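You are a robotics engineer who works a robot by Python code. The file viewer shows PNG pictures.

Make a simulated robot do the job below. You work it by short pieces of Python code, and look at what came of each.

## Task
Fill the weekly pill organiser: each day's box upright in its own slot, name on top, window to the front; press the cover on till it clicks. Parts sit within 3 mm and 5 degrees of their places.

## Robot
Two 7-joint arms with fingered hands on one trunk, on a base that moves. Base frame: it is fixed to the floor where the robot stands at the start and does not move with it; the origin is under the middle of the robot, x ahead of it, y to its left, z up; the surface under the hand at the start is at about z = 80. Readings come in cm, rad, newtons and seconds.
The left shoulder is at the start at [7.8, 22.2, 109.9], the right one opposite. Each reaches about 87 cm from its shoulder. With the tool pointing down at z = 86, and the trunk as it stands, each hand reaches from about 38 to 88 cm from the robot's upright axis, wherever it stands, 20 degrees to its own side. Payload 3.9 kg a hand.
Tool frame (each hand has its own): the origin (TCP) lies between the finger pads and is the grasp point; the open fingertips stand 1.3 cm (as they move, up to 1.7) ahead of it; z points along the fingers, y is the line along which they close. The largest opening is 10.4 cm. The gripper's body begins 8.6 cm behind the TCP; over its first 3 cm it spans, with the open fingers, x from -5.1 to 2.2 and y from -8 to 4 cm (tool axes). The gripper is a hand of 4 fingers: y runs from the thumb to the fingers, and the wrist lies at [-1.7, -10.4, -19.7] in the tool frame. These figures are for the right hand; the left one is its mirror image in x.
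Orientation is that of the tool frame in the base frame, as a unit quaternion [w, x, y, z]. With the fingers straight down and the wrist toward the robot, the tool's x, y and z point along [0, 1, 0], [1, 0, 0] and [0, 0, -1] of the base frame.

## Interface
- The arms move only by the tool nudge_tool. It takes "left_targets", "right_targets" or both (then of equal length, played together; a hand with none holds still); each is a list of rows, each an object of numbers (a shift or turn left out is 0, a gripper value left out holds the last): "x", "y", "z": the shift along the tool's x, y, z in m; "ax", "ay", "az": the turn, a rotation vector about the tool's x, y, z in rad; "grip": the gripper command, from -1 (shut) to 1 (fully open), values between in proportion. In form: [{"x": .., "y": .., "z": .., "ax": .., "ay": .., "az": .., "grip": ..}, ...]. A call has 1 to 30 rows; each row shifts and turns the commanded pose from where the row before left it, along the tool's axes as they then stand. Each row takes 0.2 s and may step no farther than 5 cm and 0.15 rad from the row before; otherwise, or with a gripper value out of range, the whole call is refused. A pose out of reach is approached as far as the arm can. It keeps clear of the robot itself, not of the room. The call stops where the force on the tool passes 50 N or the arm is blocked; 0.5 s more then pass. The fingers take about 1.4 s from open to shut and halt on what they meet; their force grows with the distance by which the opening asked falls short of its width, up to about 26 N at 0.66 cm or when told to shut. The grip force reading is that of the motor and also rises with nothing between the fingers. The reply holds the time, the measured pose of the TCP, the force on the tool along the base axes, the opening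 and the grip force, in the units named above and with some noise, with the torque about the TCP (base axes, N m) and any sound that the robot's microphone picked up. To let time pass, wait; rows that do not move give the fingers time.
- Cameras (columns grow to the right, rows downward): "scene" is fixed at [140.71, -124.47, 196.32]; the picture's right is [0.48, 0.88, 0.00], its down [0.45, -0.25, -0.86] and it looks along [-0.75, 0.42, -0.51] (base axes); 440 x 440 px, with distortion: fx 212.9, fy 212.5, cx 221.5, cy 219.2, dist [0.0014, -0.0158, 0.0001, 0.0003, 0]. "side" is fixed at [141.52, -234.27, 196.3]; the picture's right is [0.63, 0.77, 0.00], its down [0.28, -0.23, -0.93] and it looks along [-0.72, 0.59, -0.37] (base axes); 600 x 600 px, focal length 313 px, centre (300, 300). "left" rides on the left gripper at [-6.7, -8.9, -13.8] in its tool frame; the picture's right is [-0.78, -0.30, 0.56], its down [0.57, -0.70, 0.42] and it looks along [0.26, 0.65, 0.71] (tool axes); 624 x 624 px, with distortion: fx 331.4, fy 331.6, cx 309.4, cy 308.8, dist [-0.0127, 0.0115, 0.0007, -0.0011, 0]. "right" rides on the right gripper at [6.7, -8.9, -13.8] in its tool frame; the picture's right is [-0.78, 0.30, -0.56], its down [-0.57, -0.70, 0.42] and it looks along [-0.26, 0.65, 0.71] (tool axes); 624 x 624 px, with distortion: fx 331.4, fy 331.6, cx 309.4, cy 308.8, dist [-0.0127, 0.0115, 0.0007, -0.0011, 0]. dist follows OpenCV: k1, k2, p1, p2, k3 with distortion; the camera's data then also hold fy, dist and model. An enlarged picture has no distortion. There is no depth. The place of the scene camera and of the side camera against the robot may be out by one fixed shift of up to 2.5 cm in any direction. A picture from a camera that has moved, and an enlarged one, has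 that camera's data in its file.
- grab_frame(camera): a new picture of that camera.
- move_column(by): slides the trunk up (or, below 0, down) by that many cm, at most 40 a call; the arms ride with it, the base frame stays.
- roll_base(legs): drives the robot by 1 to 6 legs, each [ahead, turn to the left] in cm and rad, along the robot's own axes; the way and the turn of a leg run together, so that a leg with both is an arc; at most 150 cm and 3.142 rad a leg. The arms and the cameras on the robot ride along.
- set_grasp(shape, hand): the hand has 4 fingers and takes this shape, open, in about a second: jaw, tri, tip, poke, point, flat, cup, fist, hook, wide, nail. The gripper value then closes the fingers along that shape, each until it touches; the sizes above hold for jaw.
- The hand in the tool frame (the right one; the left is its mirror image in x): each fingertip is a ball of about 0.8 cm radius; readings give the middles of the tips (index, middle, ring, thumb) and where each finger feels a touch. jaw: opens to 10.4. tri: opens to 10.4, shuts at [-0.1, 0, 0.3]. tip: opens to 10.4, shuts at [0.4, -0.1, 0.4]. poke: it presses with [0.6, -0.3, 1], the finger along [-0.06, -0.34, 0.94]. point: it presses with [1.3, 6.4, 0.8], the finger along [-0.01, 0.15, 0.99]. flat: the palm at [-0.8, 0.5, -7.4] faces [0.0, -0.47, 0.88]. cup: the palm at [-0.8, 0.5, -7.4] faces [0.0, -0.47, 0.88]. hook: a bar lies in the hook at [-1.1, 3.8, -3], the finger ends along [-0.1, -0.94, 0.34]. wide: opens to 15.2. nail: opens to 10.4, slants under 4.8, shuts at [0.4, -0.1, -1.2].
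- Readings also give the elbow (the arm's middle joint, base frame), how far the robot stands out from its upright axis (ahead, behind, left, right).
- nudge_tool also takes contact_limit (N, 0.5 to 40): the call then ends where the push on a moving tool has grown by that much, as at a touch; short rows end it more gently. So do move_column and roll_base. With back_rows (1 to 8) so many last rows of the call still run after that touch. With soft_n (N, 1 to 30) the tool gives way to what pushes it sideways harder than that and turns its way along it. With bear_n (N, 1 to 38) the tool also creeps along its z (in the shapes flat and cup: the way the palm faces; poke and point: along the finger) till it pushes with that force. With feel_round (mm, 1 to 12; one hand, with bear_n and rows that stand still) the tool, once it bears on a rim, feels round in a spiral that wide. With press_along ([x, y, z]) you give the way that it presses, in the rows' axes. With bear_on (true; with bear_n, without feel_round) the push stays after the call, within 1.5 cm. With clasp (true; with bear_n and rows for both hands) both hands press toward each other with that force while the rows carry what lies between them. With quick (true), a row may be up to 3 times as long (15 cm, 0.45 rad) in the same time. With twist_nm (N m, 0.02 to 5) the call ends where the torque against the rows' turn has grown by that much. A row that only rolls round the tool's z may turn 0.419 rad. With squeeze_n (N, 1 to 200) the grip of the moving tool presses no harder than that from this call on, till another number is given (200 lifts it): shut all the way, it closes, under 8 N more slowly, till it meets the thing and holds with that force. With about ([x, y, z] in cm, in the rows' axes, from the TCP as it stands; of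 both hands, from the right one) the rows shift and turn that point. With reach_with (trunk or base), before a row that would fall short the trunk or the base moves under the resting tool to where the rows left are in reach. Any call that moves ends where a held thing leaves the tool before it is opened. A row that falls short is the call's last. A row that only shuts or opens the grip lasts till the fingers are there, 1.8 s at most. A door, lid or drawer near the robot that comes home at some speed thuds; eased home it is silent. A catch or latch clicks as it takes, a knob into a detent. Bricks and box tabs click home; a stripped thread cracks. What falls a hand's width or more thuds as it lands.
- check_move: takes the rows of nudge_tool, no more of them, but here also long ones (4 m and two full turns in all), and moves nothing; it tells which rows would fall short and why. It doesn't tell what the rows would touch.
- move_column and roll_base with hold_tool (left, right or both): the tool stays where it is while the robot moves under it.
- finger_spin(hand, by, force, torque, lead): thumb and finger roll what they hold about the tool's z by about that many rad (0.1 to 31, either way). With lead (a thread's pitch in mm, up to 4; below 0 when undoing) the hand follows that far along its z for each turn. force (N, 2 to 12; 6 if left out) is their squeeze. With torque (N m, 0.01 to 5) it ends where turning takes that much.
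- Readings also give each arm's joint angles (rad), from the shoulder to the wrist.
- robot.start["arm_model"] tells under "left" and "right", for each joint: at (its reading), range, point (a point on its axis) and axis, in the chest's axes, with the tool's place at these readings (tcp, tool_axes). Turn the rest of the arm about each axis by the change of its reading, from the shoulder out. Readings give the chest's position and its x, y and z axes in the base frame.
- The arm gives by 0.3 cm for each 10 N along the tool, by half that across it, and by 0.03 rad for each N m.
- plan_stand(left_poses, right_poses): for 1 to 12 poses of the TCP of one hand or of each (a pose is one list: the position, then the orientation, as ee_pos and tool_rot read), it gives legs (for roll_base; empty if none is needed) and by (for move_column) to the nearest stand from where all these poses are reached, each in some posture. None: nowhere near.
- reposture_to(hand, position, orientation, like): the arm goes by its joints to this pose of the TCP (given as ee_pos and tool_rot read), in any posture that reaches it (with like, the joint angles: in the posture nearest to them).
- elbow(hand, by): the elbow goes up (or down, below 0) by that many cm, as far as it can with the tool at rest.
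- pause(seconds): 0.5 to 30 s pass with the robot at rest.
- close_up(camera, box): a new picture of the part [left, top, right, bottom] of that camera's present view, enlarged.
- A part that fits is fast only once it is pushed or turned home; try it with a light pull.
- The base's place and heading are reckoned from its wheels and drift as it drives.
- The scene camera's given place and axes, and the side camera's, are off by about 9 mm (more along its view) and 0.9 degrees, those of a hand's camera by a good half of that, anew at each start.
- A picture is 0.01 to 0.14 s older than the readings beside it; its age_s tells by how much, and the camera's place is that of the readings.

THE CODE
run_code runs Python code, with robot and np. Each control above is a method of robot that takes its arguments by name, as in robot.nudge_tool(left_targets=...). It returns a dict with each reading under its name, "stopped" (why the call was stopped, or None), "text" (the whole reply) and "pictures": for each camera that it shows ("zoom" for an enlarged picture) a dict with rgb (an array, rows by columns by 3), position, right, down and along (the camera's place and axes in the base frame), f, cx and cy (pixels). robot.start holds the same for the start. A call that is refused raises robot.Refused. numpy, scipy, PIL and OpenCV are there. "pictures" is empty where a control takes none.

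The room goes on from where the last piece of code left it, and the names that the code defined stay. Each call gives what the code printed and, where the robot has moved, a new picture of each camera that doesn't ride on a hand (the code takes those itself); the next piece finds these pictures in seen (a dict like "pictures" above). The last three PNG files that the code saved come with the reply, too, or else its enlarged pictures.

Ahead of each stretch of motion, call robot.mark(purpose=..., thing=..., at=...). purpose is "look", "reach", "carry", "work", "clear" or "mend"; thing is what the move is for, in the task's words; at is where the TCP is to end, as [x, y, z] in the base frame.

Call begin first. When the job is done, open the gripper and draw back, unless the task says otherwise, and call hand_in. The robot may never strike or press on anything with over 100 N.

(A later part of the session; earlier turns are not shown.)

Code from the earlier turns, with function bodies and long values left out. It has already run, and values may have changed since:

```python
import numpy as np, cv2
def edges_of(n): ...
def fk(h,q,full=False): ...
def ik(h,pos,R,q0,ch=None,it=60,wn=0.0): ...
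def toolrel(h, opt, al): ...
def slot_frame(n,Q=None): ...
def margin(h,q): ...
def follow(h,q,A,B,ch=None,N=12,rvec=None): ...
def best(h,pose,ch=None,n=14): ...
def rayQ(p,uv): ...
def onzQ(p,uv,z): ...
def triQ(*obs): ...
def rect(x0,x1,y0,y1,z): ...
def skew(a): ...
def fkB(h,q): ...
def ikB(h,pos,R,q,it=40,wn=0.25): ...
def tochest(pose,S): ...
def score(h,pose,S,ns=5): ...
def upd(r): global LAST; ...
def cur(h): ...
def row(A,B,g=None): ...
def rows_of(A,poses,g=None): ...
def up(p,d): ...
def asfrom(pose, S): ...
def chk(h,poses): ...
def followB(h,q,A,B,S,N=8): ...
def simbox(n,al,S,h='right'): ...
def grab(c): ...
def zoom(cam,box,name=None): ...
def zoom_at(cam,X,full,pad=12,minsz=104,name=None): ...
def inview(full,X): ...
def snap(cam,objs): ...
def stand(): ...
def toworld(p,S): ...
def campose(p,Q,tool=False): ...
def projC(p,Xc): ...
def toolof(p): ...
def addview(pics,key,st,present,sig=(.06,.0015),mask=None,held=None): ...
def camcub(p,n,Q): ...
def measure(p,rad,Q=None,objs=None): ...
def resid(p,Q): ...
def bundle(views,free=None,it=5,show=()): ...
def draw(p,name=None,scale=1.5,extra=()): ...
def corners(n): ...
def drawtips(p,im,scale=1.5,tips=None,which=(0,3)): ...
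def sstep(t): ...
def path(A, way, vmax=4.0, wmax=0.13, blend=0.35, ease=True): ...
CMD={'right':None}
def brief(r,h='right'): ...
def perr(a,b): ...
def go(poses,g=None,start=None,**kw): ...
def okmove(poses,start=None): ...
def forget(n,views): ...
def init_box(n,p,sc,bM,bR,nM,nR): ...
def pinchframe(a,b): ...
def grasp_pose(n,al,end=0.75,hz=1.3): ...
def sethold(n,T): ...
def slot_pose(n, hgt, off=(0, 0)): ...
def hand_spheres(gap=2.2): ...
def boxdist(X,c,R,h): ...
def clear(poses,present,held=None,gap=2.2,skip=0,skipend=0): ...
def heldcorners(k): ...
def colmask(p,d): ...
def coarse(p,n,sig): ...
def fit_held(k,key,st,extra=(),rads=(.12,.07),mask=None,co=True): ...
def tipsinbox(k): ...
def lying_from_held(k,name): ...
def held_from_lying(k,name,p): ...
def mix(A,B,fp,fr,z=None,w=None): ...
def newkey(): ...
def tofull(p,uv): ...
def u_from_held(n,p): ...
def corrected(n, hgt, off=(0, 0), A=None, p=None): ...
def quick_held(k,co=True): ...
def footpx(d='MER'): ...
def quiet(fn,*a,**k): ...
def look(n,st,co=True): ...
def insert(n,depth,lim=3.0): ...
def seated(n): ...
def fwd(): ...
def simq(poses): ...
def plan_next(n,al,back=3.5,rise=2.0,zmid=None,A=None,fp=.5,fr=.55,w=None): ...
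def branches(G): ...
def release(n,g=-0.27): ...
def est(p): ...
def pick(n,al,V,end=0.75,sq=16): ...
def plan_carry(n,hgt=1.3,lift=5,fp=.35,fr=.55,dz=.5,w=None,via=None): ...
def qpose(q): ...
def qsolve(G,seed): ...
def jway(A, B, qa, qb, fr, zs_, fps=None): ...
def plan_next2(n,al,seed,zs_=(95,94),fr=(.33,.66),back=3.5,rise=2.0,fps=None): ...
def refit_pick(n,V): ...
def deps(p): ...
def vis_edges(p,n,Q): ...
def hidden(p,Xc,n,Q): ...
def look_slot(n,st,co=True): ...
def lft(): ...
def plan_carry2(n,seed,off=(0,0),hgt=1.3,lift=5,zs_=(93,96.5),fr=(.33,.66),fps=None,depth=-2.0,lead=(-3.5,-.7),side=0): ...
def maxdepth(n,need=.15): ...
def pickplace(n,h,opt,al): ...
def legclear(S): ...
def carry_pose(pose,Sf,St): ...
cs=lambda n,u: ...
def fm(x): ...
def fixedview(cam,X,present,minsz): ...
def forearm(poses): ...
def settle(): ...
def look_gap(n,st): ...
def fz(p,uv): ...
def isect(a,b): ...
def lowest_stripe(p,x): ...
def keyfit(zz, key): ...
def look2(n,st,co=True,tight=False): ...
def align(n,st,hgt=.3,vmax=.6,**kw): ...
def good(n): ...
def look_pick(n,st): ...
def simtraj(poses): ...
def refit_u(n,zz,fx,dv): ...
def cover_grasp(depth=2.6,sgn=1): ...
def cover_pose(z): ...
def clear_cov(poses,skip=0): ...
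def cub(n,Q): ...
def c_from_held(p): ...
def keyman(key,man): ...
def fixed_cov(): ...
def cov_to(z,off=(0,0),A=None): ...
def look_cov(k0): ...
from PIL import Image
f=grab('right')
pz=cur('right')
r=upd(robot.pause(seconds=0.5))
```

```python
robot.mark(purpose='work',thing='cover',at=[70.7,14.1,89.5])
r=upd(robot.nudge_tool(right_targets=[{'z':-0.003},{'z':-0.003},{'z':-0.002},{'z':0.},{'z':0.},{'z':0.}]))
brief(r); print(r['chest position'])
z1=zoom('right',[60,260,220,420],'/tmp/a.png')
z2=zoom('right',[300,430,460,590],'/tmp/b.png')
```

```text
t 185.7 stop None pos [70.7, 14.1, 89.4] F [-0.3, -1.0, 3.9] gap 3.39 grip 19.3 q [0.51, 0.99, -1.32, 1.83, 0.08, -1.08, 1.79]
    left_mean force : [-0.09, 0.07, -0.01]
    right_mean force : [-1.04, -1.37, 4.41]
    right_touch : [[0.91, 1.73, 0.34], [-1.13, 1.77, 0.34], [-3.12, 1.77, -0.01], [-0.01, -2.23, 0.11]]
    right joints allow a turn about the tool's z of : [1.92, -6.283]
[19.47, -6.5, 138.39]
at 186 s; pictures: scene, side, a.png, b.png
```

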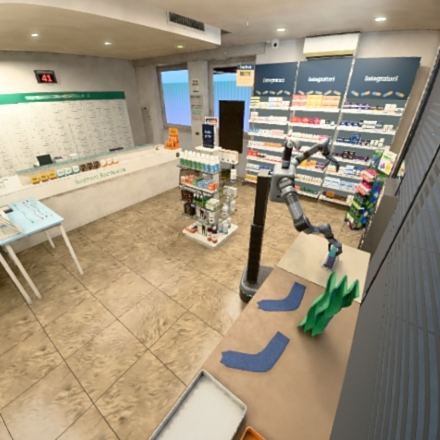

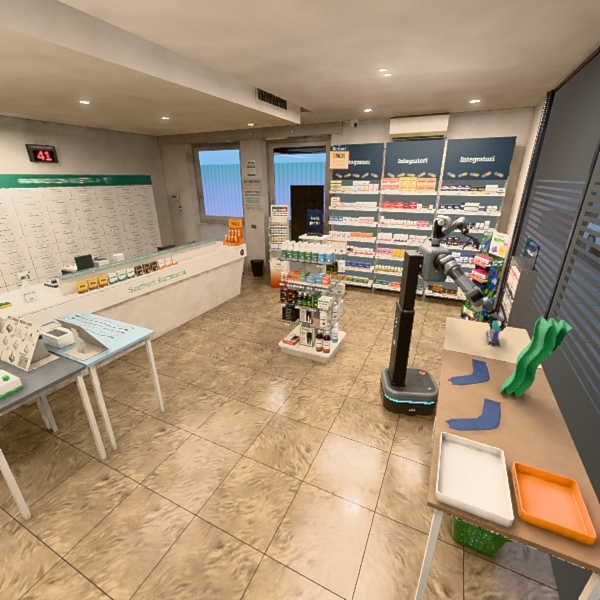

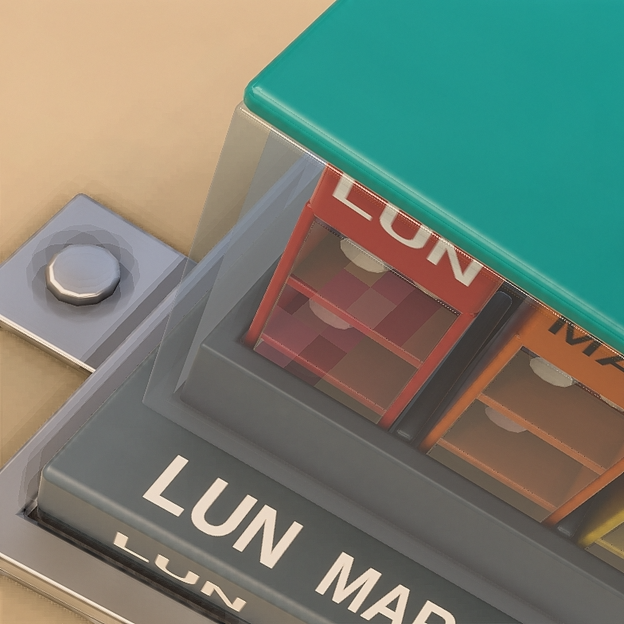

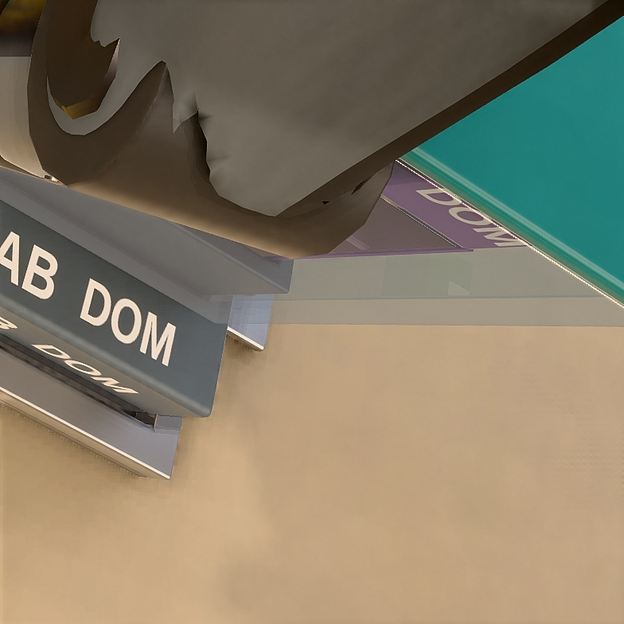

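```python
robot.mark(purpose='work',thing='cover',at=[70.7,14.1,89.65])
r=upd(robot.nudge_tool(right_targets=[{'z':-0.003},{'z':-0.0025},{'z':0.},{'z':0.},{'z':0.}]))
brief(r); print(r['chest position'], [l for l in r['text'].split('\n') if 'heard' in l])
z1p=zoom('right',[60,260,220,420],'/tmp/a.png')
z2p=zoom('right',[300,430,460,590],'/tmp/b.png')
```

```text
t 186.8 stop None pos [70.82, 14.16, 89.49] F [0.9, -0.2, -4.5] gap 3.29 grip 20.3 q [0.51, 1.0, -1.32, 1.84, 0.08, -1.08, 1.79]
    left_mean force : [-0.07, 0.09, -0.17]
    right_mean force : [0.0, -0.09, -3.28]
    right_touch : [[0.91, 1.96, 0.47], [-1.1, 1.82, 0.37], [-3.11, 1.77, -0.01], [0.01, -2.13, 0.3]]
    right joints allow a turn about the tool's z of : [1.92, -6.283]
[19.53, -6.51, 138.4] []
at 187 s; pictures: scene, side, a.png, b.png
```

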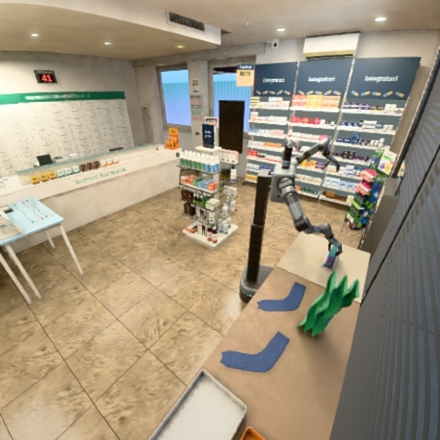

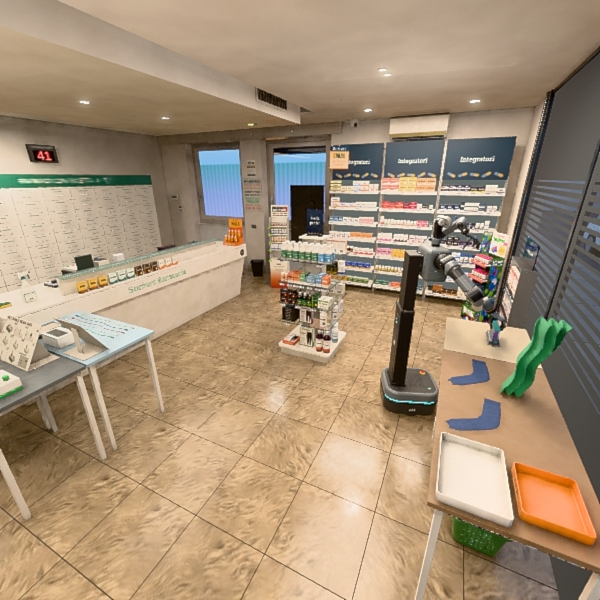

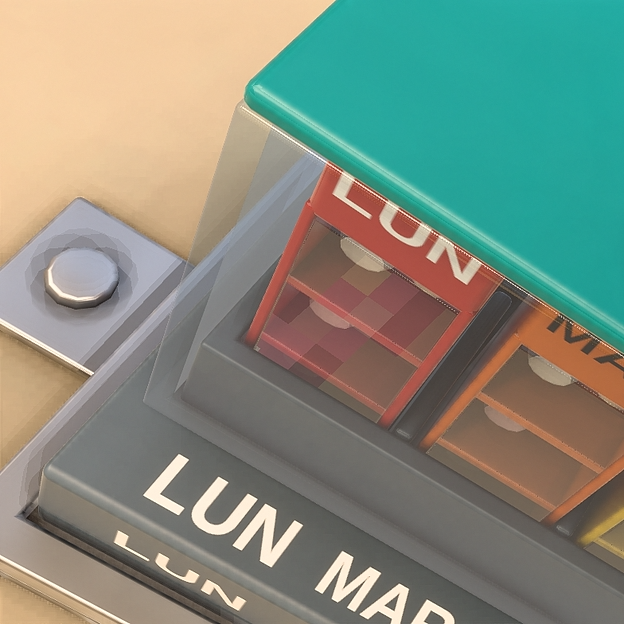

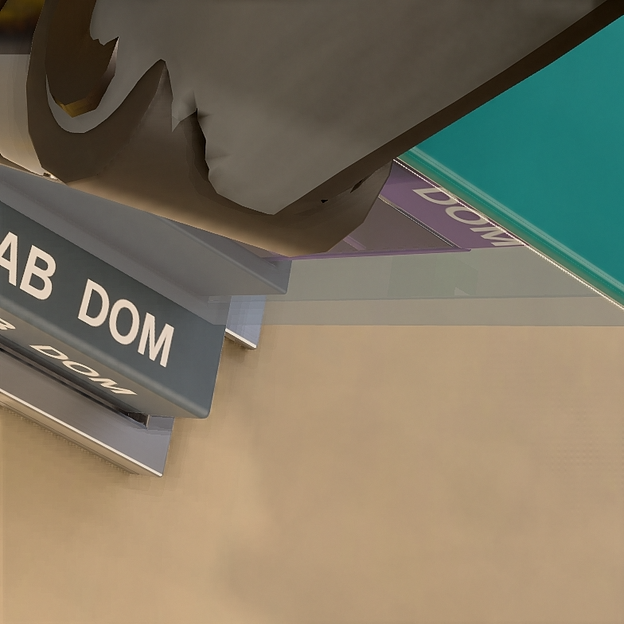

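```python
A=cur('right')
W=[up(A,8.5),(A[0]-14*fwd()+[0,0,15],A[1])]
ps=path(A,W,3.0,0.1,3.0) if False else None
print(fwd(), W[-1][0])
```

```text
[0.908 0.419 0.   ] [ 58.11   8.29 104.49]
at 187 s; pictures: none, as the robot has not moved
```

```python
A=cur('right')
B=up(A,-0.3)
end=(A[0]-14*fwd()+[0,0,16],A[1])
ps=path(B,[up(A,11),end],vmax=3.0)
poses=[B,B,B,B,B]+ps
g=[-1,0.1,0.5,0.5,0.5]+list(np.linspace(0.6,1,len(ps)))
print([np.round(p[0],1).tolist() for p in ps])
robot.mark(purpose='clear',thing='cover',at=[float(v) for v in end[0]])
r=upd(robot.nudge_tool(right_targets=[{'z':0.003},{'z':0.0},{'grip':0.5}]))
brief(r)
assert r['right_finger_gap']>6.5 and not r['stopped']
r=go(ps,g=list(np.linspace(0.6,1,len(ps))),start=B)
print([l for l in r['text'].split('\n') if 'heard' in l])
f_end=grab('right')
Image.fromarray(f_end['rgb']).resize((936,936)).save('/tmp/r.png')
```

```text
[[70.8, 14.2, 90.6], [70.8, 14.2, 93.6], [70.8, 14.2, 96.5], [70.4, 14.0, 99.0], [69.0, 13.3, 100.9], [66.8, 12.3, 102.1], [64.3, 11.2, 103.0], [61.8, 10.0, 104.0], [59.4, 8.9, 105.0], [58.1, 8.3, 105.5]]
t 188.7 stop None pos [70.84, 14.1, 89.43] F [-0.3, -0.2, 0.2] gap 7.74 grip 0.2 q [0.51, 0.99, -1.32, 1.83, 0.08, -1.08, 1.79]
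    left_mean force : [0.11, 0.23, 0.1]
    right_mean force : [-0.23, -0.07, -0.24]
    right joints allow a turn about the tool's z of : [1.92, -6.283]
t 192.1 stop None pos [57.91, 8.1, 105.55] F [-0.2, 0.3, 0.8] gap 10.24 grip 0.0 q [-0.08, 0.79, -0.82, 2.51, -0.19, -1.66, 1.32]
    right joints allow a turn about the tool's z of : [0.873, -0.175]
   err [-0.2  -0.19  0.06] [ 0.003  0.001 -0.004]
[]
at 192 s; pictures: scene, side, r.png
```

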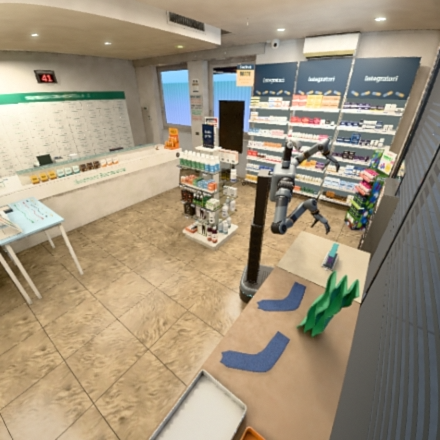

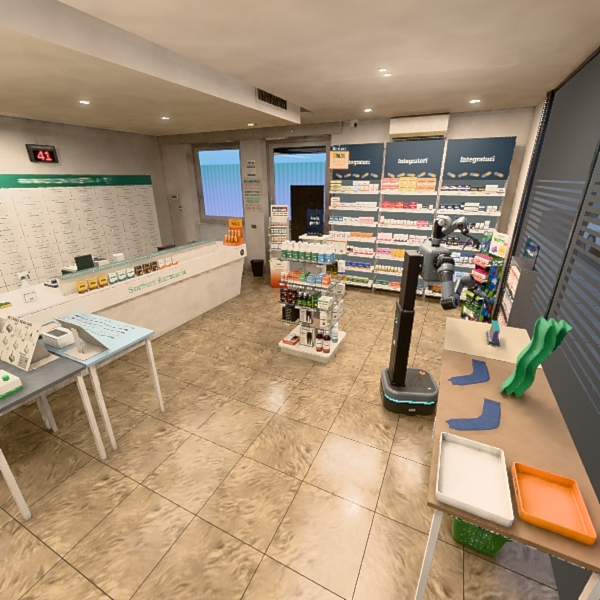

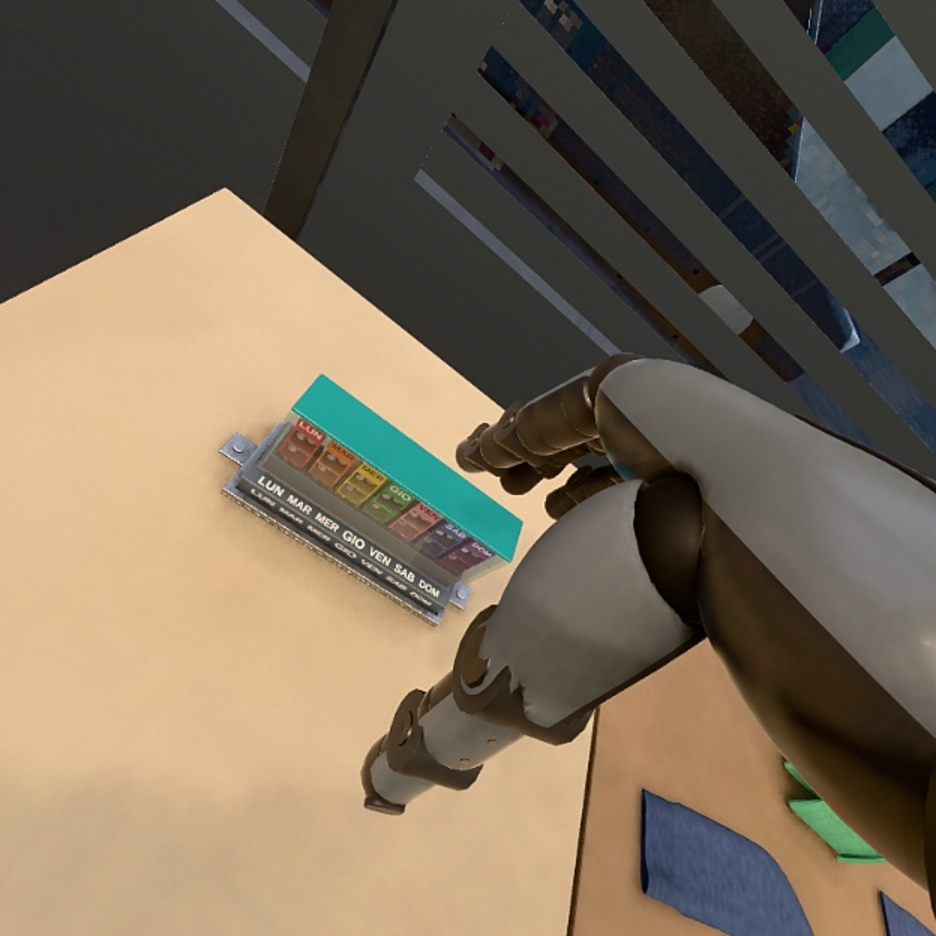

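```python
za=zoom('right',[140,225,360,445],'/tmp/a.png')
zb=zoom('right',[150,240,270,360],'/tmp/b.png')
zc=zoom('right',[240,310,360,430],'/tmp/c.png')
```

```text
at 192 s; pictures: a.png, b.png, c.png
```

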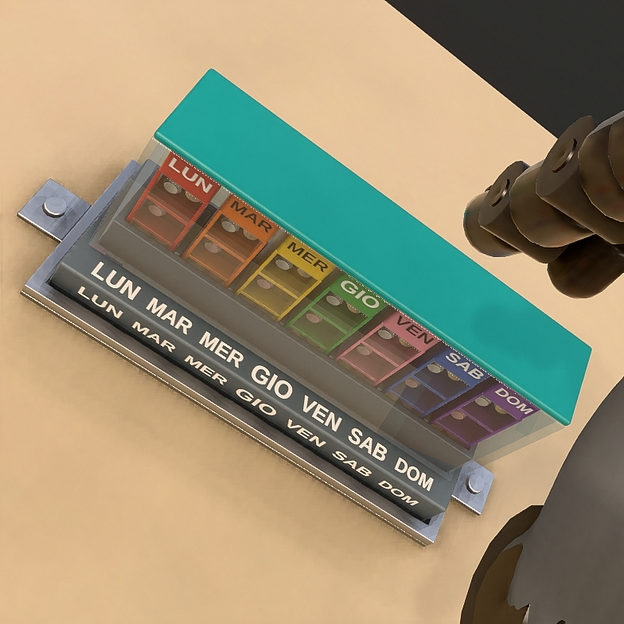

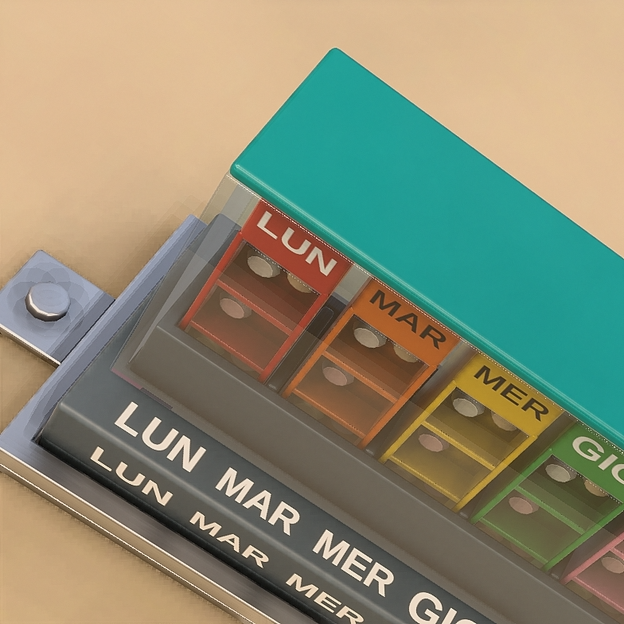

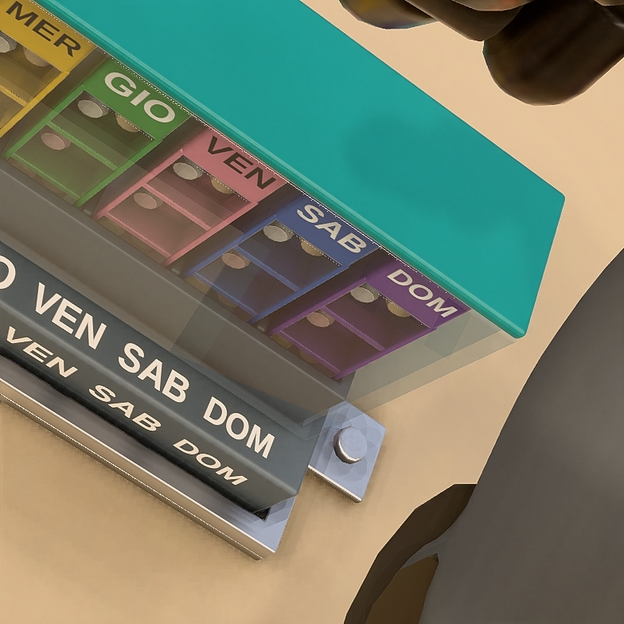

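```python
s1=zoom('scene',[305,232,355,282],'/tmp/d.png')
s2=zoom('side',[465,305,525,365],'/tmp/e.png')
```

```text
at 192 s; pictures: d.png, e.png
```

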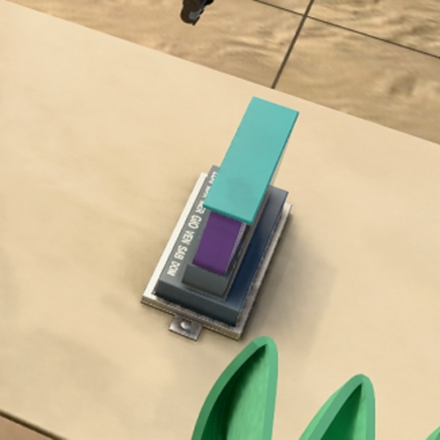

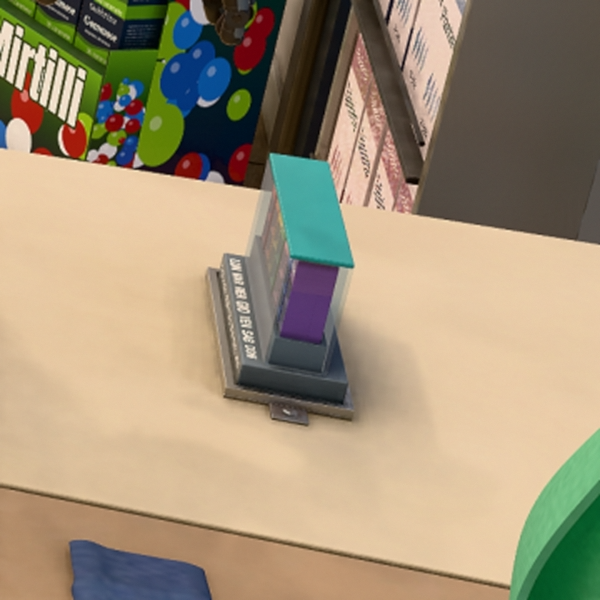

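Request:
hand_in()

```text
Handed in.
```

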